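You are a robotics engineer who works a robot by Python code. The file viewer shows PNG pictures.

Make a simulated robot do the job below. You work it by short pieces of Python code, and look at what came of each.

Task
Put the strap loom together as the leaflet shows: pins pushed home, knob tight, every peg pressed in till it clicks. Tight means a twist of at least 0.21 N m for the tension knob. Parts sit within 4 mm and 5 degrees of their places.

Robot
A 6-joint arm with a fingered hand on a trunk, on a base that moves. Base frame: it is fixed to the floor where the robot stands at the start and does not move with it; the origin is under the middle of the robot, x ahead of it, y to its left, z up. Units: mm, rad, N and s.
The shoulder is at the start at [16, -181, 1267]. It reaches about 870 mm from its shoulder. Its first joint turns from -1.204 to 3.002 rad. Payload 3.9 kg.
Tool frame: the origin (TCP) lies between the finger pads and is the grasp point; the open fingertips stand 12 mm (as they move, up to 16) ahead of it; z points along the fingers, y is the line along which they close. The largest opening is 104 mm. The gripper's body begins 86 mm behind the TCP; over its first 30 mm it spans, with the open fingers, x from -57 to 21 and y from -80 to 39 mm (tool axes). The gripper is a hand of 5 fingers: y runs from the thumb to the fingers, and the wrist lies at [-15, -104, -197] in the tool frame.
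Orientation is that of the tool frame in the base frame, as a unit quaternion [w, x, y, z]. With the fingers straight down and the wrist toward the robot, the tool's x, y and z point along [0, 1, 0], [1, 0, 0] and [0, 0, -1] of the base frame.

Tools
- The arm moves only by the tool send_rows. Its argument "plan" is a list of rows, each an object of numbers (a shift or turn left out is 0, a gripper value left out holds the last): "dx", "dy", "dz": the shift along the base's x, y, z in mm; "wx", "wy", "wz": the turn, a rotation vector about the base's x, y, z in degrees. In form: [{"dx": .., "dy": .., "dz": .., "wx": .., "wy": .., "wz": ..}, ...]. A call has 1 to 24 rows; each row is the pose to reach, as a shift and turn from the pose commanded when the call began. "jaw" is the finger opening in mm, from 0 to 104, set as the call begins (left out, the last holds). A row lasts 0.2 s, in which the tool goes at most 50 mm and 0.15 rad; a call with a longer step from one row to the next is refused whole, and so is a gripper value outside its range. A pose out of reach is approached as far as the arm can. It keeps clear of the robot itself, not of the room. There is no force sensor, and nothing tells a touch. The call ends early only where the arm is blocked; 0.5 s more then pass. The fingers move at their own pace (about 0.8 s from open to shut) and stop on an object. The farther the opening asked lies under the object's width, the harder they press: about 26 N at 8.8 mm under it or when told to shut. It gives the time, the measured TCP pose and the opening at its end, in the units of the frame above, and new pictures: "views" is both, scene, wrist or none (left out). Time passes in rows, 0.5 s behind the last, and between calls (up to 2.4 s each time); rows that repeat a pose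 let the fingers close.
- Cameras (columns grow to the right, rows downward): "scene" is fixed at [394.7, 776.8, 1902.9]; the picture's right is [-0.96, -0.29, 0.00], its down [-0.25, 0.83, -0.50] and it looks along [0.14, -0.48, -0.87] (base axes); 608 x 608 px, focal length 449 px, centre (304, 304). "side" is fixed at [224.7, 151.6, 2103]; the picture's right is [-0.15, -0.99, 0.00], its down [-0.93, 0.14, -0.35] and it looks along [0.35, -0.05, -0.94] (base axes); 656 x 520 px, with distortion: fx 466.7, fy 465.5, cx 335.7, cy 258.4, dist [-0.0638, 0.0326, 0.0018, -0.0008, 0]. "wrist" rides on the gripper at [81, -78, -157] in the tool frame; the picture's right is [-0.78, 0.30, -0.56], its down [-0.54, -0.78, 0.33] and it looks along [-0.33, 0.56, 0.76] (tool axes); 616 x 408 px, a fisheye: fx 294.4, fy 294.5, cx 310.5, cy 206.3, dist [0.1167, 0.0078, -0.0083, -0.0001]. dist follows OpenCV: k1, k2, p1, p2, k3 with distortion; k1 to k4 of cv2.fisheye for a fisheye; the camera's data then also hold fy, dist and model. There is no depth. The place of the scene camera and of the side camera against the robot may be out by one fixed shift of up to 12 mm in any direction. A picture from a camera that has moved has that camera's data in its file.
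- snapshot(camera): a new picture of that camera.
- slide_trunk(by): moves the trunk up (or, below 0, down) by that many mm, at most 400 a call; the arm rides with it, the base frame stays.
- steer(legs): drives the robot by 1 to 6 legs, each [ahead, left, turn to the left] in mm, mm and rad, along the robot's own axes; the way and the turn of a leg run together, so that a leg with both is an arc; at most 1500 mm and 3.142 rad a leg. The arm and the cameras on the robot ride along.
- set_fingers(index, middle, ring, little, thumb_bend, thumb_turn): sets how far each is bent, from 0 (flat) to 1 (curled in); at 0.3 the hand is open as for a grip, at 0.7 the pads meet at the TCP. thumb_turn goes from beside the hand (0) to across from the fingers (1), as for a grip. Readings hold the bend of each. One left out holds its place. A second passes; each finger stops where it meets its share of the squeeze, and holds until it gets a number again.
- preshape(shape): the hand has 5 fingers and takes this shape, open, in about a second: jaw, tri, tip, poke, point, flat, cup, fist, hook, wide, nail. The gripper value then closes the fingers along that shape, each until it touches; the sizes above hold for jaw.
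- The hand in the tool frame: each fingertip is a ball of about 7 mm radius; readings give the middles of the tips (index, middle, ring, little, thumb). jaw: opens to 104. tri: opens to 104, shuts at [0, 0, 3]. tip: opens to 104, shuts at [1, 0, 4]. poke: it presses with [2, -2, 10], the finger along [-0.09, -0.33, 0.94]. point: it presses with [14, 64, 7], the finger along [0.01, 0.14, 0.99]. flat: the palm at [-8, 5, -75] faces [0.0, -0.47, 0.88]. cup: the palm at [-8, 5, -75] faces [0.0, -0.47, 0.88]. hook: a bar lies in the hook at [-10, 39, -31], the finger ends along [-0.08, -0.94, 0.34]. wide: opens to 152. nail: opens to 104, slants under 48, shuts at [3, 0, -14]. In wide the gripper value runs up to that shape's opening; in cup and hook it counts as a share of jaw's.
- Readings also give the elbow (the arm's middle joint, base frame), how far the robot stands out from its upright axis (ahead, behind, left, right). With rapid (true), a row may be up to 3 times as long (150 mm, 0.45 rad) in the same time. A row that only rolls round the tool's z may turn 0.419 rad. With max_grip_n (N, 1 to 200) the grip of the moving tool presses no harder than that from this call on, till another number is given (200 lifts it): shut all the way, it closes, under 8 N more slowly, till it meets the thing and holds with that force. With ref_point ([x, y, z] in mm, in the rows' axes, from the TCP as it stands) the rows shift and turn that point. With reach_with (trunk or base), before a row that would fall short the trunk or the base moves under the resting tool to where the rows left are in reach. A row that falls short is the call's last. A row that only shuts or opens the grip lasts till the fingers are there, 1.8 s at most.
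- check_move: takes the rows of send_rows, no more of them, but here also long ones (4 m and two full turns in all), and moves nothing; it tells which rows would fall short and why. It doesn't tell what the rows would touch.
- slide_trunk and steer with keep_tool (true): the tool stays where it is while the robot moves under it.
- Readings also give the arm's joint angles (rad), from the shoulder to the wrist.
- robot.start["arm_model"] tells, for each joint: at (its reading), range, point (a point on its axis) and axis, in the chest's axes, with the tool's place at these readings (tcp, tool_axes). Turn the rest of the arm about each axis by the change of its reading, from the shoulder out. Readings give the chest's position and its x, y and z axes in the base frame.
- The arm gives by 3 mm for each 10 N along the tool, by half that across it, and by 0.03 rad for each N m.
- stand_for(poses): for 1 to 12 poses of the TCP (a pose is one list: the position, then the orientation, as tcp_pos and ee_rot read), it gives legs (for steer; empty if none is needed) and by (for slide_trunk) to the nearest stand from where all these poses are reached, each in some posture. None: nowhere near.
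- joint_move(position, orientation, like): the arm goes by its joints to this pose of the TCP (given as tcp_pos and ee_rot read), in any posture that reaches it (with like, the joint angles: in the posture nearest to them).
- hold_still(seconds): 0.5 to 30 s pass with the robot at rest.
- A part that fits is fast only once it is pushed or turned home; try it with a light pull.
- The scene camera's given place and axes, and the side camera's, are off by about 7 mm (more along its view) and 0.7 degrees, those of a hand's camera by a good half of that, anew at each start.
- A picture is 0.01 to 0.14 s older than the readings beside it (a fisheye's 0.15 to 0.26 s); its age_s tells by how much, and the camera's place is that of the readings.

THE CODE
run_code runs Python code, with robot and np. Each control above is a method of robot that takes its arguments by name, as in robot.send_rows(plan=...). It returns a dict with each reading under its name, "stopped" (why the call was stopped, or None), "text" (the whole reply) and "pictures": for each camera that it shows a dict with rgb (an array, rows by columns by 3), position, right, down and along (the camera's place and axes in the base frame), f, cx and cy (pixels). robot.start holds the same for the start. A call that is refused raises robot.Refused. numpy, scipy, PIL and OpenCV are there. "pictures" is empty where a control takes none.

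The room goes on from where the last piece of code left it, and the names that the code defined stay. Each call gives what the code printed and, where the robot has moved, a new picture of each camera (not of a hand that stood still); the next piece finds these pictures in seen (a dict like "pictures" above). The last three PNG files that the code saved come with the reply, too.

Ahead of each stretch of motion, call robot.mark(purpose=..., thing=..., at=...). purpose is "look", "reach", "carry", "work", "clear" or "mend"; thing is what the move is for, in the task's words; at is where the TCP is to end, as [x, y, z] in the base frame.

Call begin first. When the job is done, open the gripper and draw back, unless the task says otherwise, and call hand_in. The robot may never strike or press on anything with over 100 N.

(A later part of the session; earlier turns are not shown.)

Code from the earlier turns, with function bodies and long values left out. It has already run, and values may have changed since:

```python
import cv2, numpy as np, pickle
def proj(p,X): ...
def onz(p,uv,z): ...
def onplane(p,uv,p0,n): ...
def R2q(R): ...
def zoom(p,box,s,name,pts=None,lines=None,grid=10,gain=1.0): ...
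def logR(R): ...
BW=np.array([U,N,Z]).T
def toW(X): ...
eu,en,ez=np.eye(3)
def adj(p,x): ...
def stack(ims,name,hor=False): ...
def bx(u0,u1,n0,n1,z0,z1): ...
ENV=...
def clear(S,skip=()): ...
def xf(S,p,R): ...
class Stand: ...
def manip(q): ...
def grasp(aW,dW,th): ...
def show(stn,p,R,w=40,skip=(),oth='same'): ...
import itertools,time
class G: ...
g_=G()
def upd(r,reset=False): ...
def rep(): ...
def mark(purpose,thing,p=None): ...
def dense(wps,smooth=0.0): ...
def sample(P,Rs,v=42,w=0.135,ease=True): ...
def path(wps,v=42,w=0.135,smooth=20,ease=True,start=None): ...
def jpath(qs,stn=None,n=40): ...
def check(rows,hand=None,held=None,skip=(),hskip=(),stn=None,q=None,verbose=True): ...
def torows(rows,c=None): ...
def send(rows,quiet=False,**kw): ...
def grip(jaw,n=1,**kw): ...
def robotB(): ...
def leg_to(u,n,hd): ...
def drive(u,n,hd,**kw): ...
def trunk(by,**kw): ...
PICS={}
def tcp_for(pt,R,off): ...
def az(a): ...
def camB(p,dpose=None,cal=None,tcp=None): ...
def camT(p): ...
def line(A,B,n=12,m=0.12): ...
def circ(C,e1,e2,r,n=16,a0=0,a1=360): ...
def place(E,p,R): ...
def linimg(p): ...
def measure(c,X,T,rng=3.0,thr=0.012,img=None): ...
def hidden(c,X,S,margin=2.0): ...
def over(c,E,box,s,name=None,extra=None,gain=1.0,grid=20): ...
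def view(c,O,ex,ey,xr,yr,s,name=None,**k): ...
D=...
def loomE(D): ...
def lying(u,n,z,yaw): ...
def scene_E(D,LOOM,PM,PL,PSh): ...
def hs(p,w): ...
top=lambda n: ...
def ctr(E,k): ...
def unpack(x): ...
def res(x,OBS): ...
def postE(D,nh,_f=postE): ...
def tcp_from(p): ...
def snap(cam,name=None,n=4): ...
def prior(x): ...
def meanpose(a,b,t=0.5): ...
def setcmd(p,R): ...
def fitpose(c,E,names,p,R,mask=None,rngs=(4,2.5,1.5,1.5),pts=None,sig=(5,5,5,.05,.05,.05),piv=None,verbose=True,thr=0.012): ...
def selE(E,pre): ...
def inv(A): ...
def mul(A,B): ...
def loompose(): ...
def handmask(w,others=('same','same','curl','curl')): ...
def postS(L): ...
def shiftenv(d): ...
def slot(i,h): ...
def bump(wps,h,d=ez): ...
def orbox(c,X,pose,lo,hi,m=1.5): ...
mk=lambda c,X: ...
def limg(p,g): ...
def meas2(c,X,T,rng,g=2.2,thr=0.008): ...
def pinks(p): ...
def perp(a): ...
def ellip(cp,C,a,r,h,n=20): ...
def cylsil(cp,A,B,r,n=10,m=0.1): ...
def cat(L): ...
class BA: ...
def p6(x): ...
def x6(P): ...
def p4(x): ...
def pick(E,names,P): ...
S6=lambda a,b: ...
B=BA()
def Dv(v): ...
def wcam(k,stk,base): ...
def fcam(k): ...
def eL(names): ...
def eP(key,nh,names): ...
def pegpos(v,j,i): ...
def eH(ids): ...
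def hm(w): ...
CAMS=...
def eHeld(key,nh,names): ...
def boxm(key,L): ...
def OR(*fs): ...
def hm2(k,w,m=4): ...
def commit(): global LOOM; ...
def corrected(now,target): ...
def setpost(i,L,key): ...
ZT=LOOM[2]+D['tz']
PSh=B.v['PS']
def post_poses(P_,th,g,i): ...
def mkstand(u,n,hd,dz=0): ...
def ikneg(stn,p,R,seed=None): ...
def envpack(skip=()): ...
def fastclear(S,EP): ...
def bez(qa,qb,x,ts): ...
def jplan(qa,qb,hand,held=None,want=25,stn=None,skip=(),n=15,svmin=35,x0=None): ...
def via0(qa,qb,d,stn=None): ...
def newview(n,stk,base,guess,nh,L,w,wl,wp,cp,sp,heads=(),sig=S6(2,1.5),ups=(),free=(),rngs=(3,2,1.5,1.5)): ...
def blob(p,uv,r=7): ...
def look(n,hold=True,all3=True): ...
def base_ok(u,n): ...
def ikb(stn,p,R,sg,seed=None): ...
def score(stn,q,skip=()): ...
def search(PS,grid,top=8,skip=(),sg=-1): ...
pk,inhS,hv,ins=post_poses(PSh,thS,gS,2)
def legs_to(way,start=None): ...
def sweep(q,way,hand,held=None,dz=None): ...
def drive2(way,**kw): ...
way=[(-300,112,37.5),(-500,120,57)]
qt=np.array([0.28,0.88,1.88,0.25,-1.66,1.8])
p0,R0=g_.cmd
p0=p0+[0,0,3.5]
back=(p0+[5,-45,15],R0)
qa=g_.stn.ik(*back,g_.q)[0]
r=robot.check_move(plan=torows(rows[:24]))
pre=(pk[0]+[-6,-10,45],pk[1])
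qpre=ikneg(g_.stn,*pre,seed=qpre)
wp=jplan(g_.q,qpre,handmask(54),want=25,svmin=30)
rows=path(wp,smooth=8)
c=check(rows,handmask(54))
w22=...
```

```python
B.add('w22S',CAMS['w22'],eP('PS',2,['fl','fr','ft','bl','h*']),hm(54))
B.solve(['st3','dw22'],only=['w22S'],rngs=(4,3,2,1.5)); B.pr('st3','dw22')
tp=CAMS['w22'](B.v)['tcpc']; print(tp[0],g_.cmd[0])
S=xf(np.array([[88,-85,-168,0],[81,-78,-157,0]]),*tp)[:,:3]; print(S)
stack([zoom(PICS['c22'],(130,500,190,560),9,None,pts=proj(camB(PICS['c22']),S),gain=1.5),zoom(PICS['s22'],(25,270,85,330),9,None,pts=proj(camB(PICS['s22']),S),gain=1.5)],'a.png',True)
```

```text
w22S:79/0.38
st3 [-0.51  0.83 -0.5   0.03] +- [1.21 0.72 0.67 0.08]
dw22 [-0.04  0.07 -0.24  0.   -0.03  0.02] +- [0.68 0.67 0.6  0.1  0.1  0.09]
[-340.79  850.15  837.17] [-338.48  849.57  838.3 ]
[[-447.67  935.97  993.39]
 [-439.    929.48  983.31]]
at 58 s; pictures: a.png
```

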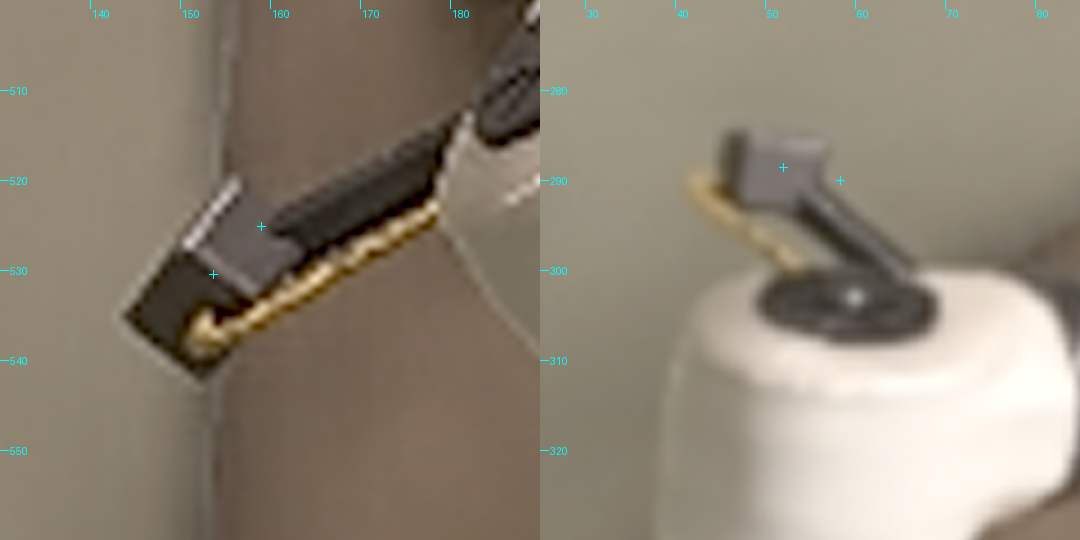

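```python
ES=postE(D,2); PSp=lying(PSh[0],PSh[1],ZT+9,PSh[2])
i0=fitpose(camT(w22),ES,['fl','fr','ft','bl','h*'],*mul(inv(tp),PSp),mask=handmask(54),sig=(3,3,3,.004,.004,.004),pts=[((0,-9,D['pbot']+124),(210.5,205.3)),((0,-9,D['pbot']+69),(269.7,246.5))])
tp=mul(PSp,inv(i0)); print(tp[0],np.degrees(logR(tp[1]@g_.cmd[1].T)))
setcmd(tp[0],g_.cmd[1])
pk2=(pk[0]+pk[1]@[0,0.5,0],pk[1])
rows=path([(pk2[0]+[0,0,20],pk[1]),pk2],v=20,smooth=6); c=check(rows,handmask(54),skip=('postS','table'))
send(rows); w23=look(23,all3=False)
inh=fitpose(camT(w23),ES,['fl','fr','ft','bl','h*'],*mul(inv(g_.cmd),PSp),mask=handmask(54),sig=(3,3,3,.006,.006,.006),rngs=(5,3,2,1.5))
print('tips in post frame',(w23['tips']-inh[0])@inh[1])
over(camT(w23),place(ES,*inh),(170,110,440,380),3.2,'a.png',gain=1.4);
```

```text
fit n=81/103 med=0.21px d=[-0.  -0.1 -0.1] [ 0.01 -0.05 -0.04] sd=[0.17 0.29 0.65] [0.22 0.24 0.15]
[-340.71  850.14  837.06] [0.01 0.13 0.13]
rows=4 ikerr=0.0 marg=0.33 sv=-39..-25 dq=0.14 arm=(92.5, 'block', 3) hand=(7.0, 'bstand', 60, 3) held=(1000000000.0,) qend=[ 0.49  0.77  0.57  0.08 -1.49  1.76]
t=59.3 tcp=[-330.2  859.5  793.5] err=[ 1.8 -0.2  0.2] [ 0.09 -0.05  0.18]deg open=54.3 q=[ 0.42  0.79  0.66  0.12 -1.53  1.78] stop=None
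fit n=75/103 med=0.23px d=[-1.3 -1.1  0. ] [-0.02  0.1   0.22] sd=[0.17 0.23 0.47] [0.29 0.36 0.2 ]
tips in post frame [[ 35.9    1.29 102.18]
 [ 35.57  -0.52  85.98]
 [ -5.05 -61.91  76.24]
 [ -6.51 -69.21  67.77]
 [-32.97  -0.32  95.07]]
at 60 s; pictures: scene, wrist, side, a.png
```

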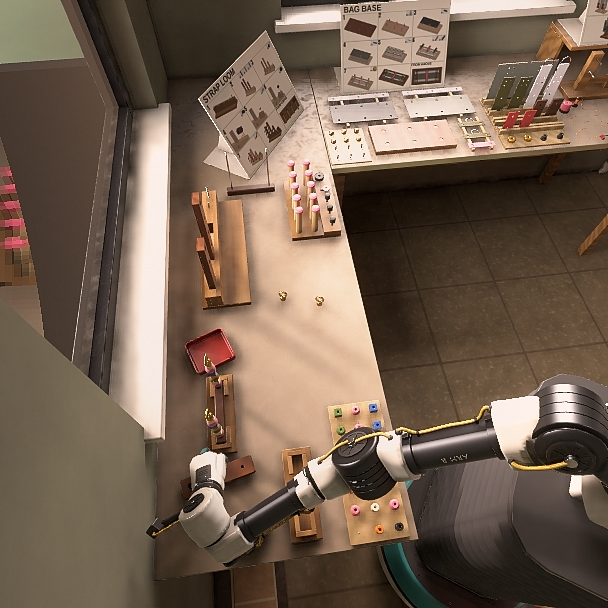

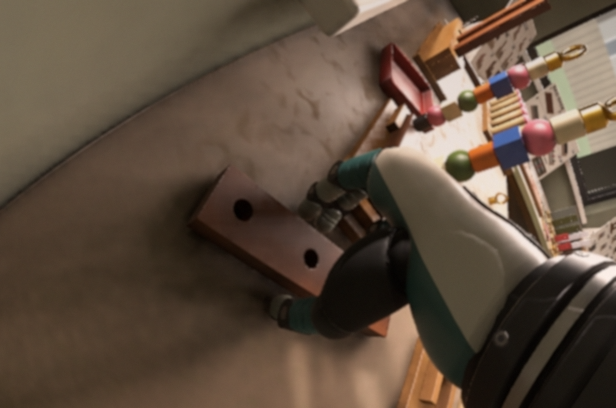

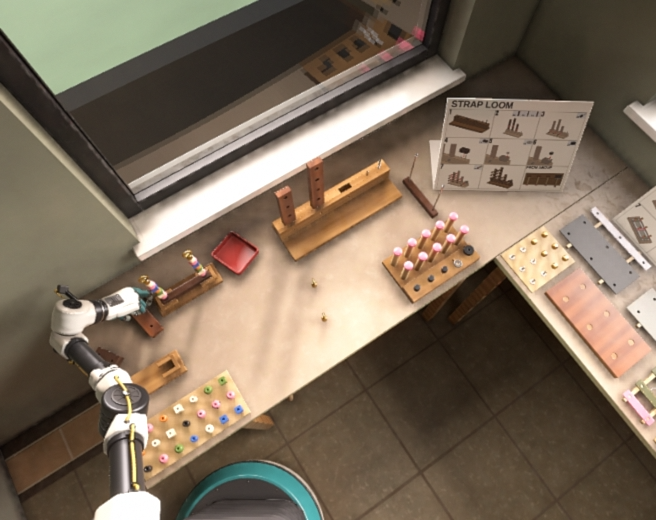

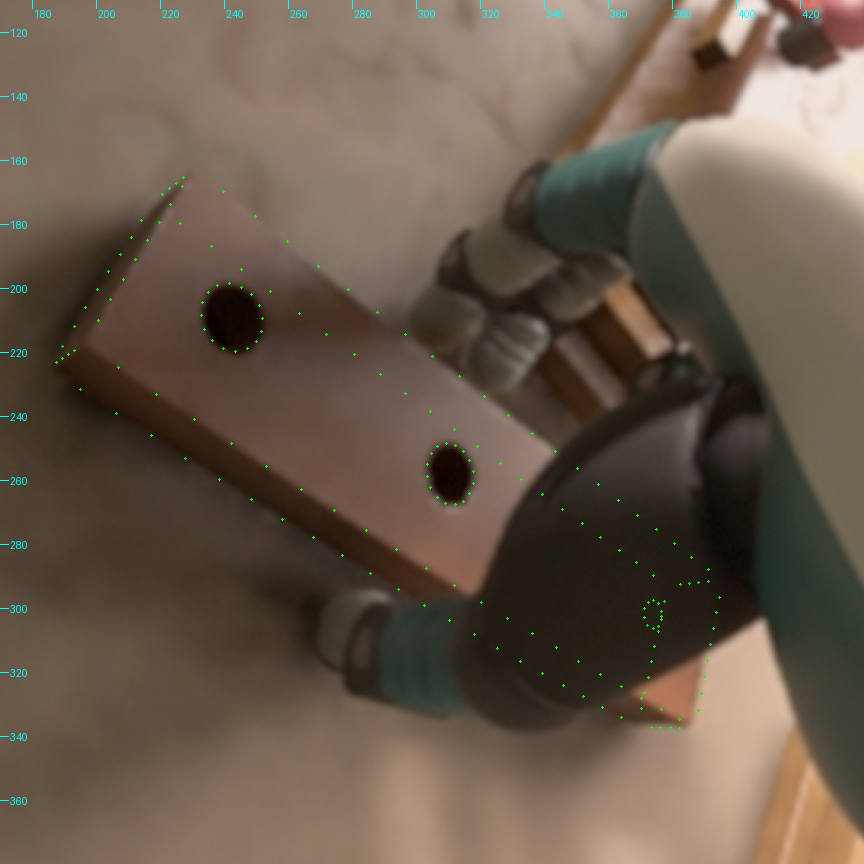

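```python
grip(0); ENV.pop('postS')
held=xf(postS(169),*inh); hand=handmask(34)
NS=(80,120,20); new=mkstand(*NS)
hov=mul(slot(2,12),inv(inh)); qh=ikb(new,*hov,1); print(qh,manip(qh))
p0,R0=g_.cmd; up1=(p0+[-4,-4,30],R0); up2=(p0+[-45,-25,75],R0); qa=g_.stn.ik(*up2,g_.q)[0]; print(qa,manip(qa))
way=[(-210,112,38.5),NS]
def jsim(qa,qb,hand,held=None,n=30,stn=None):
    stn=stn or g_.stn; out=[]; S0_=hand if held is None else np.vstack([hand,held])
    for t in np.linspace(0,1,n):
        q=qa+(qb-qa)*t; out.append(min(clear(xf(S0_,*stn.fk(q)))[:2],clear(stn.arm(q))[:2])+(round(t,2),))
    return min(out)
for d in([0,-110,30],[0,-140,50],[30,-120,80]):
    qt=ikb(new,hov[0]+d,hov[1],1,seed=qh)
    if qt is not None: print(d,qt,round(manip(qt)),g_.stn.fk(qt)[0],jsim(qa,qt,hand,held),sweep(qt,way,hand,held))
```

```text
t=61.5 tcp=[-330.2  859.2  793.4] err=[ 1.8 -0.5  0.1] [0.11 0.18 0.17]deg open=30.8 q=[ 0.42  0.79  0.67  0.13 -1.53  1.78] stop=None
[ 0.25  0.53  1.52  2.33  1.   -0.36] 75.82796696356876
[ 0.29  0.86  1.12  0.26 -1.89  1.89] -45.688754625968954
[0, -110, 30] [-0.1   0.71  2.    2.45  1.3  -0.32] 79 [-635.11  778.02  982.86] (-22.9, 'block', np.float64(0.17)) ((-1.5, 'bead2'), 128)
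[0, -140, 50] [-0.19  0.81  2.14  2.51  1.42 -0.29] 69 [-616.87  754.23 1002.88] (-19.4, 'block', np.float64(0.17)) ((26.3, 'bead2'), 128)
[30, -120, 80] [-0.17  1.01  2.11  2.68  1.45 -0.19] 63 [-605.04  788.41 1032.74] (-14.1, 'block', np.float64(0.17)) ((2.2, 'bead2'), 128)
at 62 s; pictures: scene, wrist, side
```

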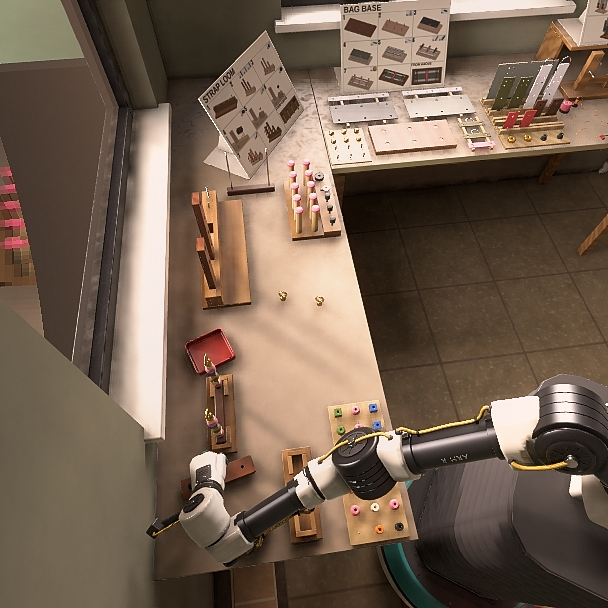

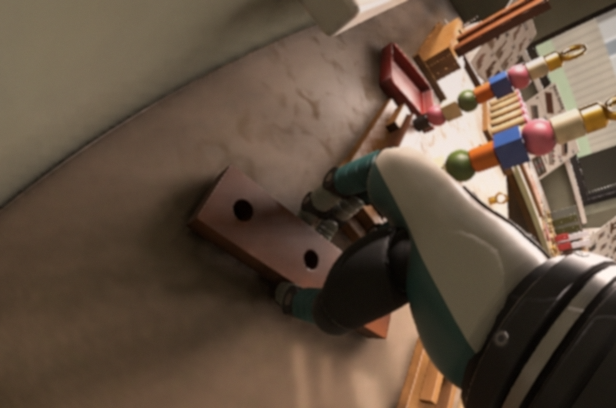

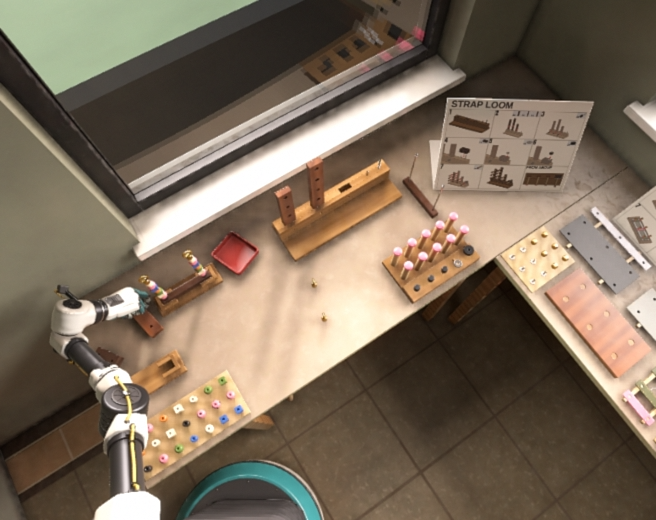

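```python
qt=ikb(new,hov[0]+[0,-145,50],hov[1],1,seed=qh); print(qt,sweep(qt,way,hand,held))
for qm in([0.1,0.85,1.8,0.6,-1.3,1.5],[0.1,0.8,1.9,0.6,-1.1,1.5],[0.05,0.8,2.0,0.5,-1.0,1.6],[0.1,0.75,1.9,0.4,-1.2,1.7]):
    qm=np.array(qm); P=[g_.stn.fk(qm+(qt-qm)*t)[0] for t in np.linspace(0,1,5)]
    print(qm,round(manip(qm)),jsim(qa,qm,hand,held),jsim(qm,qt,hand,held),np.array(P).round(0).tolist())
```

```text
[-0.2   0.81  2.15  2.5   1.43 -0.28] ((31.2, 'bead2'), 128)
[ 0.1   0.85  1.8   0.6  -1.3   1.5 ] -62 (25.9, 'block', np.float64(0.45)) (104.2, 'block', np.float64(0.0)) [[-661.0, 768.0, 927.0], [-777.0, 683.0, 997.0], [-788.0, 670.0, 1103.0], [-719.0, 731.0, 1119.0], [-614.0, 750.0, 1003.0]]
[ 0.1  0.8  1.9  0.6 -1.1  1.5] -70 (21.3, 'block', np.float64(0.38)) (140.5, 'block', np.float64(1.0)) [[-728.0, 738.0, 972.0], [-800.0, 658.0, 1049.0], [-785.0, 661.0, 1134.0], [-714.0, 729.0, 1127.0], [-614.0, 750.0, 1003.0]]
[ 0.05  0.8   2.    0.5  -1.    1.6 ] -66 (24.1, 'block', np.float64(0.34)) (140.5, 'block', np.float64(1.0)) [[-745.0, 720.0, 1007.0], [-801.0, 638.0, 1074.0], [-780.0, 646.0, 1151.0], [-710.0, 722.0, 1134.0], [-614.0, 750.0, 1003.0]]
[ 0.1   0.75  1.9   0.4  -1.2   1.7 ] -69 (22.1, 'block', np.float64(0.38)) (140.5, 'block', np.float64(1.0)) [[-710.0, 758.0, 968.0], [-798.0, 665.0, 1035.0], [-788.0, 654.0, 1129.0], [-716.0, 724.0, 1131.0], [-614.0, 750.0, 1003.0]]
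at 62 s; pictures: none, as the robot has not moved
```

```python
cw=camB(w22,tcp=g_.stn.fk(np.array([0.26,0.91,1.9,0.27,-1.66,1.83])))
print(cw['position'])
print(onplane(cw,[(122,345),(0,303),(60,325),(280,322)],[0,989,0],en))
print(onz(cw,[(122,357),(125,405),(280,332)],0))
```

```text
[-645.02  757.91 1237.15]
[[-1259.48   989.      13.79]
 [-1253.8    989.     657.98]
 [-1250.23   989.     427.72]
 [ -601.2    989.    -117.69]]
[[-1268.54   943.11     0.  ]
 [-1269.66   755.6      0.  ]
 [ -613.79   929.29     0.  ]]
at 62 s; pictures: none, as the robot has not moved
```

```python
ENV['wallL']=bx(-1600,-1250,-1000,1400,0,2500)
def jmove(q,stn=None):
    p,R=(stn or g_.stn).fk(q); like=[float(v) for v in np.insert(q,2,0.0)]
    r=robot.joint_move(position=[float(v) for v in toW(p)],orientation=[float(v) for v in R2q(BW@R)],like=like); upd(r); g_.cmd=(p,R); rep(); return r
qm=np.array([0.13,0.87,1.75,0.6,-1.4,1.55])
wp=jplan(qa,qm,hand,held,want=35,x0=via0(qa,qm,[0,0,30]))
rows=path([up1,up2]+wp,smooth=10,v=40); c=check(rows[1:],hand,held); print(jsim(qm,qt,hand,held))
if c['e']<1 and min(c['hand'][0],c['held'][0])>10:
    mark('carry','short post',hov[0])
    send(rows); jmove(qt); print(qt)
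```

```text
rows=11 ikerr=0.0 marg=0.13 sv=-59..-43 dq=0.33 arm=(109.7, 'wall', 0) hand=(34.3, 'wall', 18, 0) held=(37.7, 'block', 5) qend=[ 0.13  0.87  1.75  0.6  -1.4   1.55]
(82.7, 'block', np.float64(0.0))
t=65.1 tcp=[-633.1  784.3  925.5] err=[ 2.1 -0.2  2.1] [-0.14  0.24  0.  ]deg open=30.7 q=[ 0.1   0.9   1.78  0.62 -1.39  1.58] stop=None
Traceback (most recent call last):
  File "code67", line 11, in <module>
    send(rows); jmove(qt); print(qt)
                ~~~~~^^^^
  File "code67", line 5, in jmove
    r=robot.joint_move(position=[float(v) for v in toW(p)],orientation=[float(v) for v in R2q(BW@R)],like=like); upd(r); g_.cmd=(p,R); rep(); return r
Refused: it found no way there; nothing moved
at 65 s; pictures: scene, wrist, side
```

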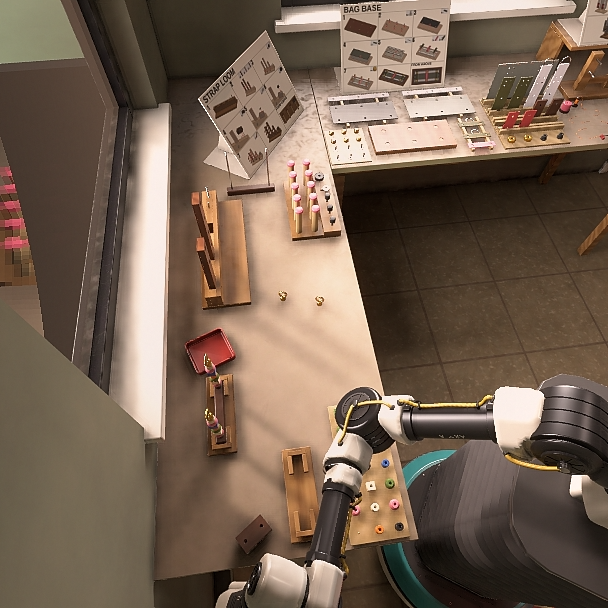

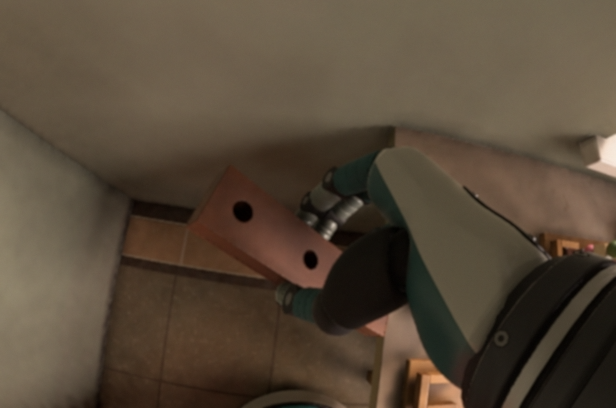

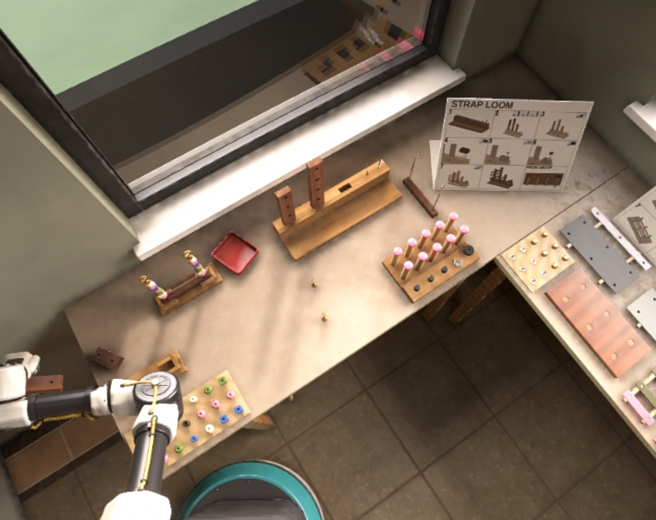

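```python
q0=g_.q.copy()
def dev(qa,qb):
    P=np.array([g_.stn.fk(qa+(qb-qa)*t)[0] for t in np.linspace(0,1,21)]); a=P[-1]-P[0]; t=np.clip((P-P[0])@a/(a@a),0,1)
    return np.linalg.norm(P-P[0]-t[:,None]*a,axis=1).max().round(), (P[:,2].min()-min(P[0,2],P[-1,2])).round()
for t in np.arange(0.3,1.01,0.1):
    q=q0+(qt-q0)*t; print(round(t,1),q,round(manip(q)),dev(q0,q),g_.stn.fk(q)[0])
```

```text
0.3 [ 0.01  0.88  1.89  1.19 -0.54  1.02] -44 (np.float64(25.0), np.float64(0.0)) [-778.15  677.48 1010.7 ]
0.4 [-0.02  0.87  1.93  1.38 -0.26  0.84] -22 (np.float64(41.0), np.float64(0.0)) [-791.47  664.97 1057.  ]
0.5 [-0.05  0.86  1.97  1.56  0.02  0.65] 1 (np.float64(62.0), np.float64(0.0)) [-787.66  669.53 1097.53]
0.6 [-0.08  0.85  2.01  1.75  0.3   0.47] 25 (np.float64(84.0), np.float64(0.0)) [-769.37  688.82 1123.01]
0.7 [-0.11  0.84  2.04  1.94  0.58  0.28] 47 (np.float64(107.0), np.float64(0.0)) [-739.89  716.35 1126.55]
0.8 [-0.14  0.83  2.08  2.13  0.87  0.09] 65 (np.float64(131.0), np.float64(0.0)) [-702.51  742.59 1105.28]
0.9 [-0.17  0.82  2.12  2.32  1.15 -0.09] 72 (np.float64(161.0), np.float64(0.0)) [-659.95  756.88 1061.53]
1.0 [-0.2   0.81  2.15  2.5   1.43 -0.28] 68 (np.float64(213.0), np.float64(0.0)) [-614.03  749.99 1003.02]
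at 65 s; pictures: none, as the robot has not moved
```

```python
q9=q0+(qt-q0)*0.9
jmove(q9); print(q9)
if manip(g_.q)>0 and np.abs(g_.q-q9).max()<0.2:
    rows=path(jpath([q9,qt],n=10),smooth=4); check(rows,hand,held); send(rows)
    print(sweep(g_.q,way,hand,held))
```

```text
Traceback (most recent call last):
  File "code69", line 3, in <module>
    jmove(q9); print(q9)
    ~~~~~^^^^
  File "code67", line 5, in jmove
    r=robot.joint_move(position=[float(v) for v in toW(p)],orientation=[float(v) for v in R2q(BW@R)],like=like); upd(r); g_.cmd=(p,R); rep(); return r
Refused: it found no way there; nothing moved
at 65 s; pictures: scene, wrist, side
```

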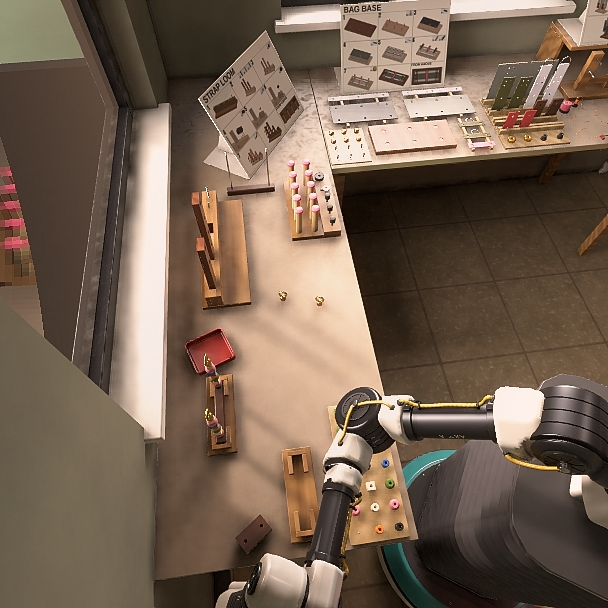

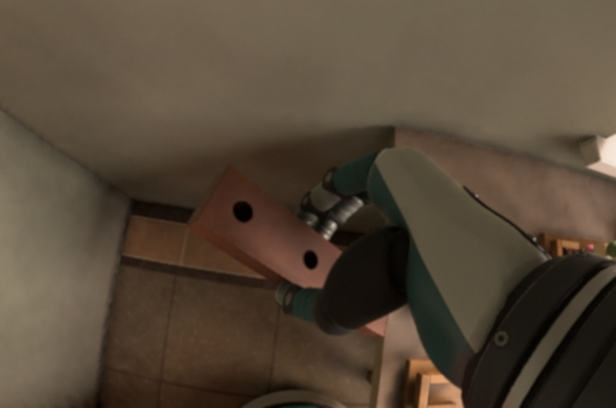

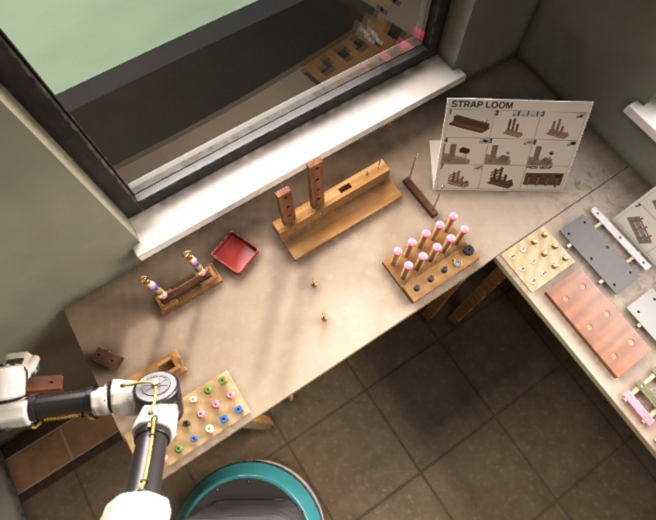

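```python
for t in(0.7,1.0):
    P_=g_.stn.fk(q0+(qt-q0)*t); print(t,robot.check_move(plan=torows([P_]))['text'][:500])
for t in(0.72,0.62):
    q9=q0+(qt-q0)*t
    try:
        jmove(q9); print('ok',t,q9); break
    except robot.Refused as e: print(t,e)
```

```text
0.7 would fall short: row 1 (row 1: the arm can't take that pose from this posture; short by 173.0 mm and 1.152 rad; another posture of the arm reaches the last pose; with reach_with the robot looks for a place from which the rows are in reach)
fingertips at the last pose, as now bent (base frame): [[366.0, 974.0, 1143.0], [369.0, 980.0, 1127.0], [367.0, 918.0, 1084.0], [369.0, 916.0, 1071.0], [322.0, 965.0, 1123.0]]
1.0 every row is in reach
fingertips at the last pose, as now bent (base frame): [[452.0, 861.0, 1013.0], [451.0, 859.0, 995.0], [395.0, 810.0, 988.0], [389.0, 804.0, 976.0], [408.0, 882.0, 1005.0]]
0.72 it found no way there; nothing moved
0.62 it found no way there; nothing moved
at 65 s; pictures: scene, wrist, side
```

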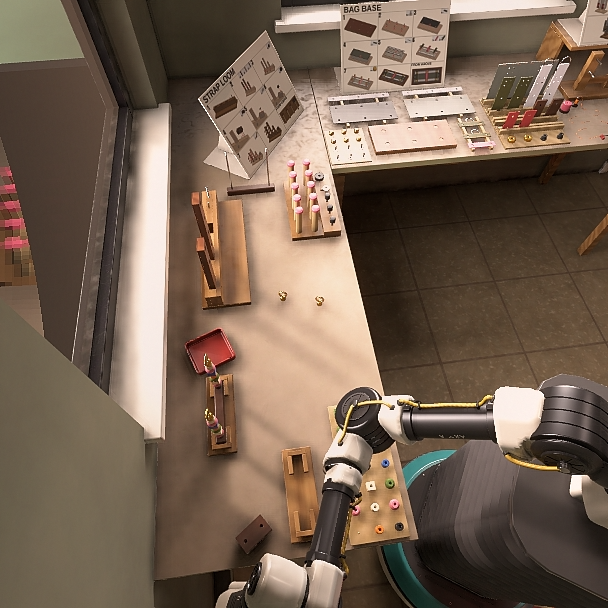

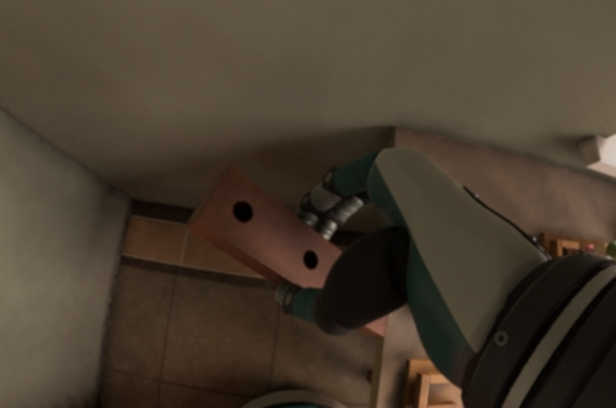

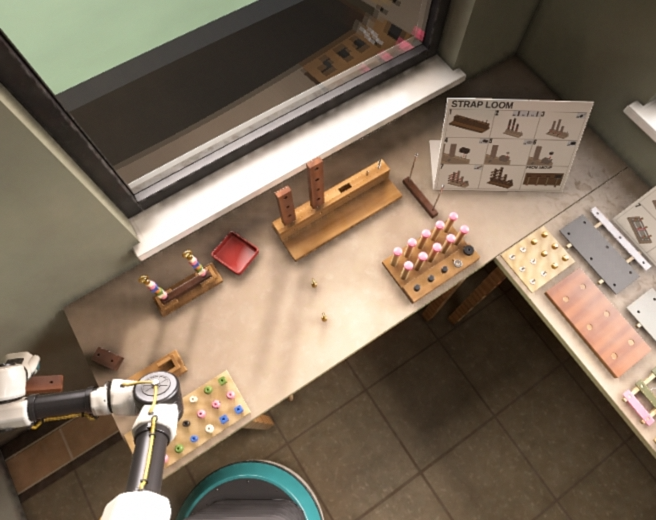

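```python
ins=mul(slot(2,-53),inv(inh)); hov=mul(slot(2,12),inv(inh)); fr=(hov[0]+[0,-50,25],hov[1])
out=[]
for s_ in itertools.product((-120,-60,0,60,120),(60,122),(-20,-10,0,10),(-300,-250,-200,-150,-100)):
    stn=mkstand(*s_); q=np.array([0.6,0.1,1.0,-1.2,-0.7,2.7]); sc=[]; qs=[]
    for P_ in(ins,hov,fr):
        q,e=stn.ik(*P_,q)
        if e>0.1 or manip(q)>0: sc=[-1]; break
        sc.append(score(stn,q)); qs.append(q)
    out.append((min(sc),s_,sc,qs))
out.sort(key=lambda t:-t[0])
for o in out[:10]: print(round(o[0],2),o[1],np.array(o[2]),o[3][0],round(manip(o[3][0])),clear(mkstand(*o[1]).arm(o[3][0]))[:2])
```

```text
0.22 (-120, 60, 0, -250) [0.22 0.7  0.93] [ 1.01  0.33  0.56 -1.13 -0.38  2.82] -24 (6.5, 'table')
0.21 (-120, 122, -10, -200) [0.21 0.7  1.1 ] [ 0.87  0.17  0.71 -1.21 -0.35  2.83] -23 (6.4, 'table')
0.21 (-120, 122, -20, -250) [0.21 0.58 1.06] [ 1.07 -0.01  0.5  -1.34 -0.31  2.84] -19 (6.2, 'table')
0.18 (-60, 122, 10, -150) [0.18 1.16 1.4 ] [ 0.43  0.48  1.14 -0.94 -0.63  2.89] -46 (5.5, 'table')
0.18 (60, 60, -10, -250) [0.18 0.76 0.61] [ 1.02 -0.15  0.59 -1.45 -0.6   2.89] -39 (5.5, 'table')
0.18 (-60, 122, 0, -150) [0.18 0.91 1.2 ] [ 0.62  0.26  0.95 -1.16 -0.5   2.9 ] -35 (5.4, 'table')
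0.18 (60, 60, 0, -200) [0.18 1.   0.96] [ 0.84  0.03  0.77 -1.36 -0.63  2.9 ] -43 (5.4, 'table')
0.18 (0, 60, 0, -200) [0.18 0.9  1.05] [ 0.86  0.13  0.72 -1.3  -0.55  2.91] -37 (5.3, 'table')
0.18 (0, 122, -20, -200) [0.18 0.52 0.36] [ 0.87 -0.2   0.69 -1.52 -0.45  2.91] -32 (5.3, 'table')
0.17 (0, 60, -10, -250) [0.17 0.78 1.  ] [ 1.05 -0.04  0.52 -1.42 -0.51  2.92] -32 (5.2, 'table')
at 65 s; pictures: none, as the robot has not moved
```

```python
rows=path(jpath([q0,qt],n=80),smooth=0,w=0.14,v=46,start=g_.cmd)
c=check(rows,hand,held); print(c['sv'].round(0))
print(len(rows)); print(robot.check_move(plan=torows(rows[:24]))['text'][:500])
```

```text
rows=24 ikerr=0.0 marg=0.36 sv=-70..72 dq=0.14 arm=(154.6, 'beads', 23) hand=(134.6, 'block', 82, 0) held=(94.7, 'block', 0) qend=[-0.2   0.81  2.15  2.5   1.43 -0.28]
[-57. -60. -64. -68. -70. -63. -55. -45. -36. -25. -14.  -2.  10.  22.  33.  44.  54.  62.  67.  71.  72.  71.  69.  68.]
24
would fall short: row 14, 15, 16, 17, 18, 19, 20, 21, 22, 23, 24 (row 14: the arm can't take that pose from this posture; short by 18.0 mm and 0.122 rad; another posture of the arm reaches the last pose; with reach_with the robot looks for a place from which the rows are in reach)
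fingertips at the last pose, as now bent (base frame): [[452.0, 861.0, 1013.0], [451.0, 859.0, 995.0], [395.0, 810.0, 988.0], [389.0, 804.0, 976.0], [408.0, 882.0, 1005.0]]
at 65 s; pictures: scene, wrist, side
```

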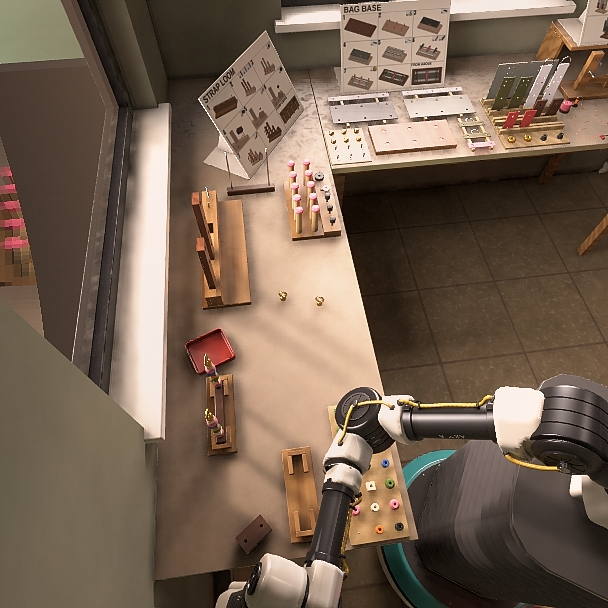

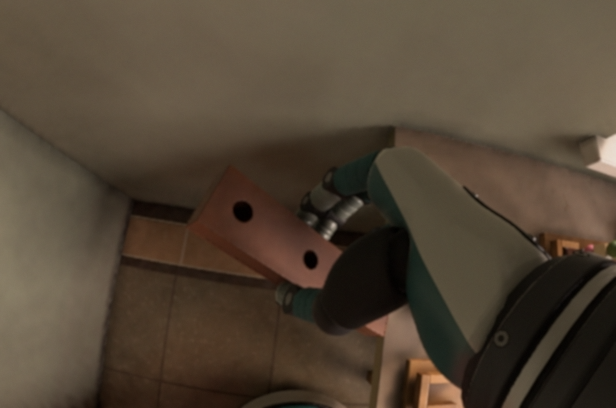

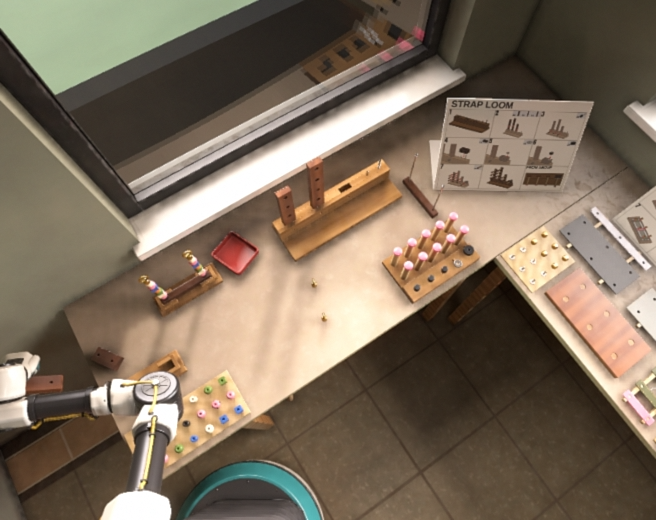

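```python
def probe(qs,n=60,w=0.14):
    rows=path(jpath([g_.q]+[np.array(q,float) for q in qs],n=n),smooth=0,w=w,v=46,ease=False,start=g_.stn.fk(g_.q))
    c=check(rows,hand,held,verbose=False)
    t=robot.check_move(plan=torows(rows[:24],g_.stn.fk(g_.q)))['text'].split('\n')[0]
    print(qs,len(rows),'cross at',int(np.argmax(c['sv']>0))+1,t[:40],'|',t[t.find('(row'):][:110])
a=list(q0[:3].round(2))
a=[float(v) for v in a]
probe([a+[0.62,1.0,1.58]])
probe([a+[0.0,-0.6,1.58],a+[0.0,0.8,1.58]])
probe([a+[1.3,-0.6,1.0],a+[1.3,1.0,1.0]])
probe([a+[1.8,-0.6,0.5],a+[1.8,0.9,0.5]])
probe([a+[2.3,-0.6,0.0],a+[2.3,0.7,0.0]])
probe([a+[1.8,-0.6,1.0],a+[1.8,0.9,1.0]])
```

```text
[[0.1, 0.9, 1.78, 0.62, 1.0, 1.58]] 18 cross at 12 every row is in reach | h
[[0.1, 0.9, 1.78, 0.0, -0.6, 1.58], [0.1, 0.9, 1.78, 0.0, 0.8, 1.58]] 18 cross at 13 every row is in reach | h
[[0.1, 0.9, 1.78, 1.3, -0.6, 1.0], [0.1, 0.9, 1.78, 1.3, 1.0, 1.0]] 19 cross at 13 every row is in reach | h
[[0.1, 0.9, 1.78, 1.8, -0.6, 0.5], [0.1, 0.9, 1.78, 1.8, 0.9, 0.5]] 21 cross at 14 every row is in reach | h
[[0.1, 0.9, 1.78, 2.3, -0.6, 0.0], [0.1, 0.9, 1.78, 2.3, 0.7, 0.0]] 22 cross at 17 every row is in reach | h
[[0.1, 0.9, 1.78, 1.8, -0.6, 1.0], [0.1, 0.9, 1.78, 1.8, 0.9, 1.0]] 20 cross at 14 every row is in reach | h
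at 65 s; pictures: scene, wrist, side
```

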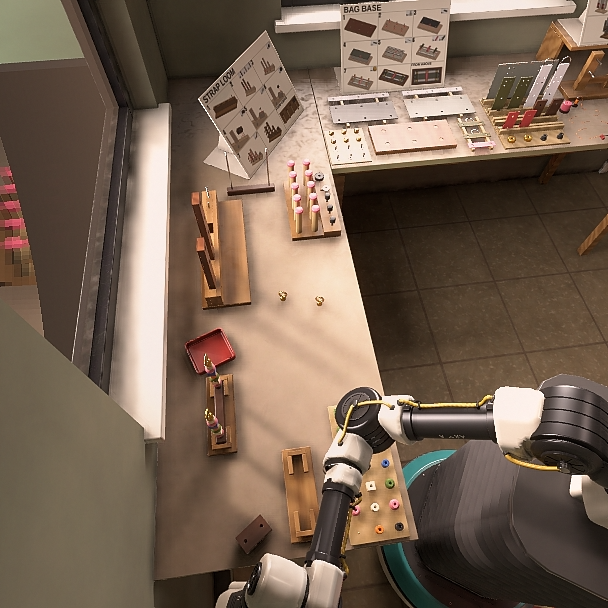

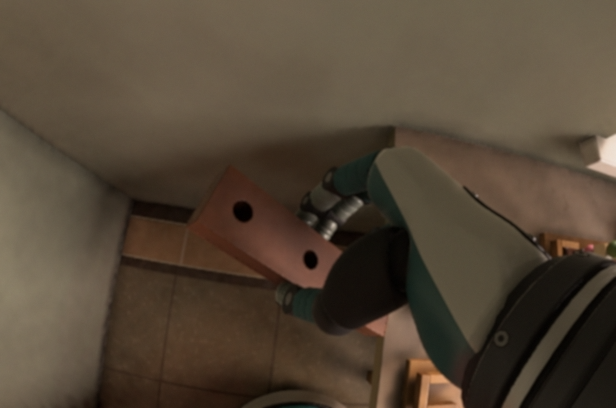

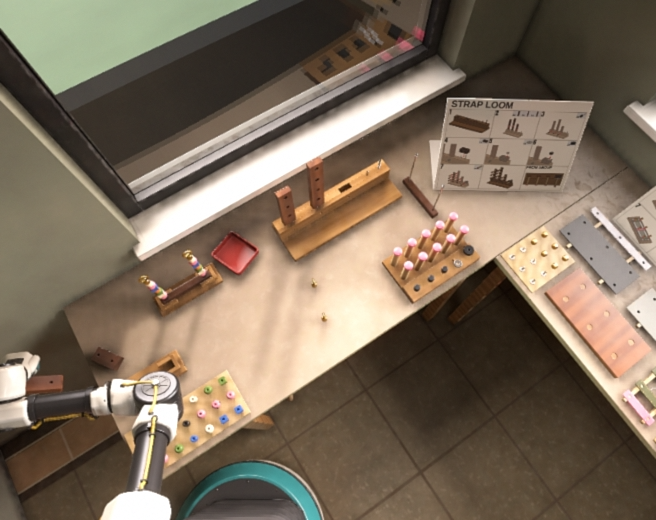

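```python
qs=[g_.q,np.array([0.0,0.86,1.9,1.8,-0.55,0.5]),np.array([-0.1,0.84,2.05,1.85,0.6,0.45]),qt]
g_.cmd=g_.stn.fk(g_.q) if False else g_.cmd
off=mul(g_.cmd,inv(g_.stn.fk(g_.q))); dlt=g_.cmd[0]-g_.stn.fk(g_.q)[0]; print(dlt)
rows=path([(p+dlt,R) for p,R in jpath(qs,n=50)],smooth=0,w=0.14,v=46)
c=check([(p-dlt,R) for p,R in rows],hand,held); print(c['sv'].round(0))
t=robot.check_move(plan=torows(rows[:24]))['text']; print(t[:300])
if t.startswith('every'):
    send(rows[:24]); print(manip(g_.q))
    if manip(g_.q)>0 and len(rows)>24: send(rows[24:])
```

```text
[-2.39  4.57 -4.51]
rows=27 ikerr=0.0 marg=0.36 sv=-70..71 dq=0.14 arm=(154.6, 'beads', 26) hand=(131.3, 'block', 82, 0) held=(92.8, 'block', 0) qend=[-0.2   0.81  2.15  2.5   1.43 -0.28]
[-57. -59. -62. -65. -68. -70. -67. -61. -54. -47. -38. -26. -14.  -2.   9.  20.  30.  39.  48.  56.  63.  68.  70.  71.  70.  69.  68.]
every row is in reach
fingertips at the last pose, as now bent (base frame): [[447.0, 905.0, 1069.0], [449.0, 908.0, 1051.0], [404.0, 853.0, 1024.0], [401.0, 850.0, 1011.0], [401.0, 920.0, 1060.0]]
t=70.4 tcp=[-652.7  763.6 1058.8] err=[1.4 0.8 0.9] [-0.11  0.19 -0.02]deg open=30.3 q=[-0.17  0.81  2.12  2.31  1.18 -0.07] stop=None
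71.39885120016929
t=71.5 tcp=[-613.2  756.1 1000.9] err=[3.2 1.5 2.4] [ 0.18  0.2  -0.22]deg open=30.3 q=[-0.2   0.81  2.14  2.49  1.42 -0.27] stop=None
at 72 s; pictures: scene, wrist, side
```

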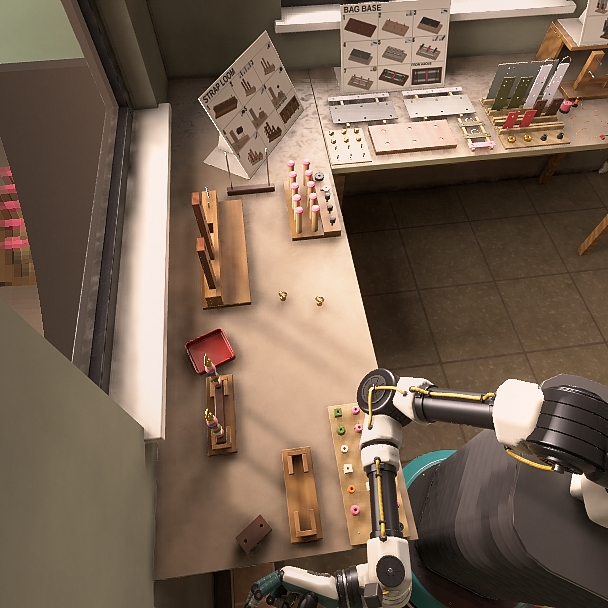

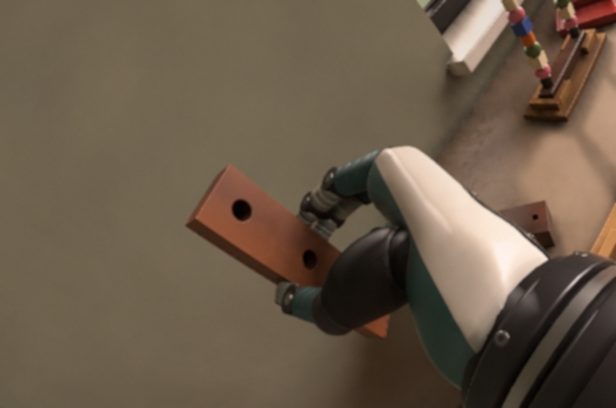

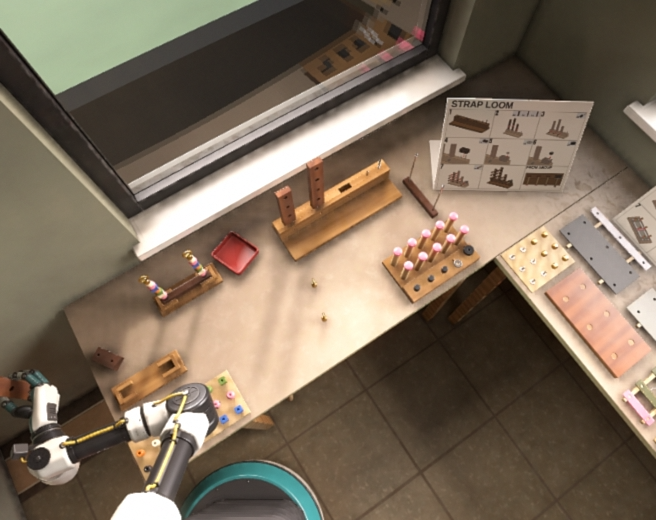

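```python
w24=look(24,all3=False)
inh=fitpose(camT(w24),ES,['fl','fr','ft','bl','h*','fb','elb'],*inh,mask=handmask(30),rngs=(4,3,2,1.5))
print('tips in post frame',((w24['tips']-inh[0])@inh[1])[[0,1,4]])
held=xf(postS(169),*inh); s_=sweep(g_.q,way,hand,held); print(s_)
if s_[0][0]>15:
    drive2(way); base4=robotB()[:2]; B.par('st4',np.zeros(4),[2.5,2.5,1,.1])
    w25=look(25,hold=False)
    hov=mul(slot(2,14),inv(inh))
    rows=path([(hov[0]+[0,-25,28],hov[1]),hov],smooth=14,v=36); c=check(rows,hand,held)
    CAMS['w25']=wcam('w25','st4',base4)
    over(CAMS['w25'](B.v),{**place(loomE(D),*loompose()),**{'G'+k:v for k,v in place(postE(D,4),*slot(1,-49.3)).items()}},(150,60,520,408),3,'a.png',gain=1.3)
```

```text
fit n=77/115 med=0.15px d=[ 0.5 -0.6  1. ] [-0.45  0.43  0.28] sd=[0.17 0.21 0.44] [0.48 0.28 0.18]
tips in post frame [[ 25.24   1.51 104.45]
 [ 25.    -0.76  86.59]
 [-23.67  -1.23  95.91]]
((30.1, 'bead2'), 128)
t=77.6 tcp=[ 376.7  700.4 1000.9] err=[0. 0. 0.] [0. 0. 0.]deg open=30.2 q=[-0.2   0.82  2.15  2.51  1.43 -0.28] stop=None
robot [ 80.6 125.4  20.1]
rows=6 ikerr=0.0 marg=0.35 sv=74..84 dq=0.13 arm=(66.3, 'pgh00', 5) hand=(46.5, 'upL', 31, 5) held=(12.2, 'beam', 5) qend=[ 0.23  0.55  1.53  2.36  1.   -0.37]
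at 78 s; pictures: scene, wrist, side, a.png
```

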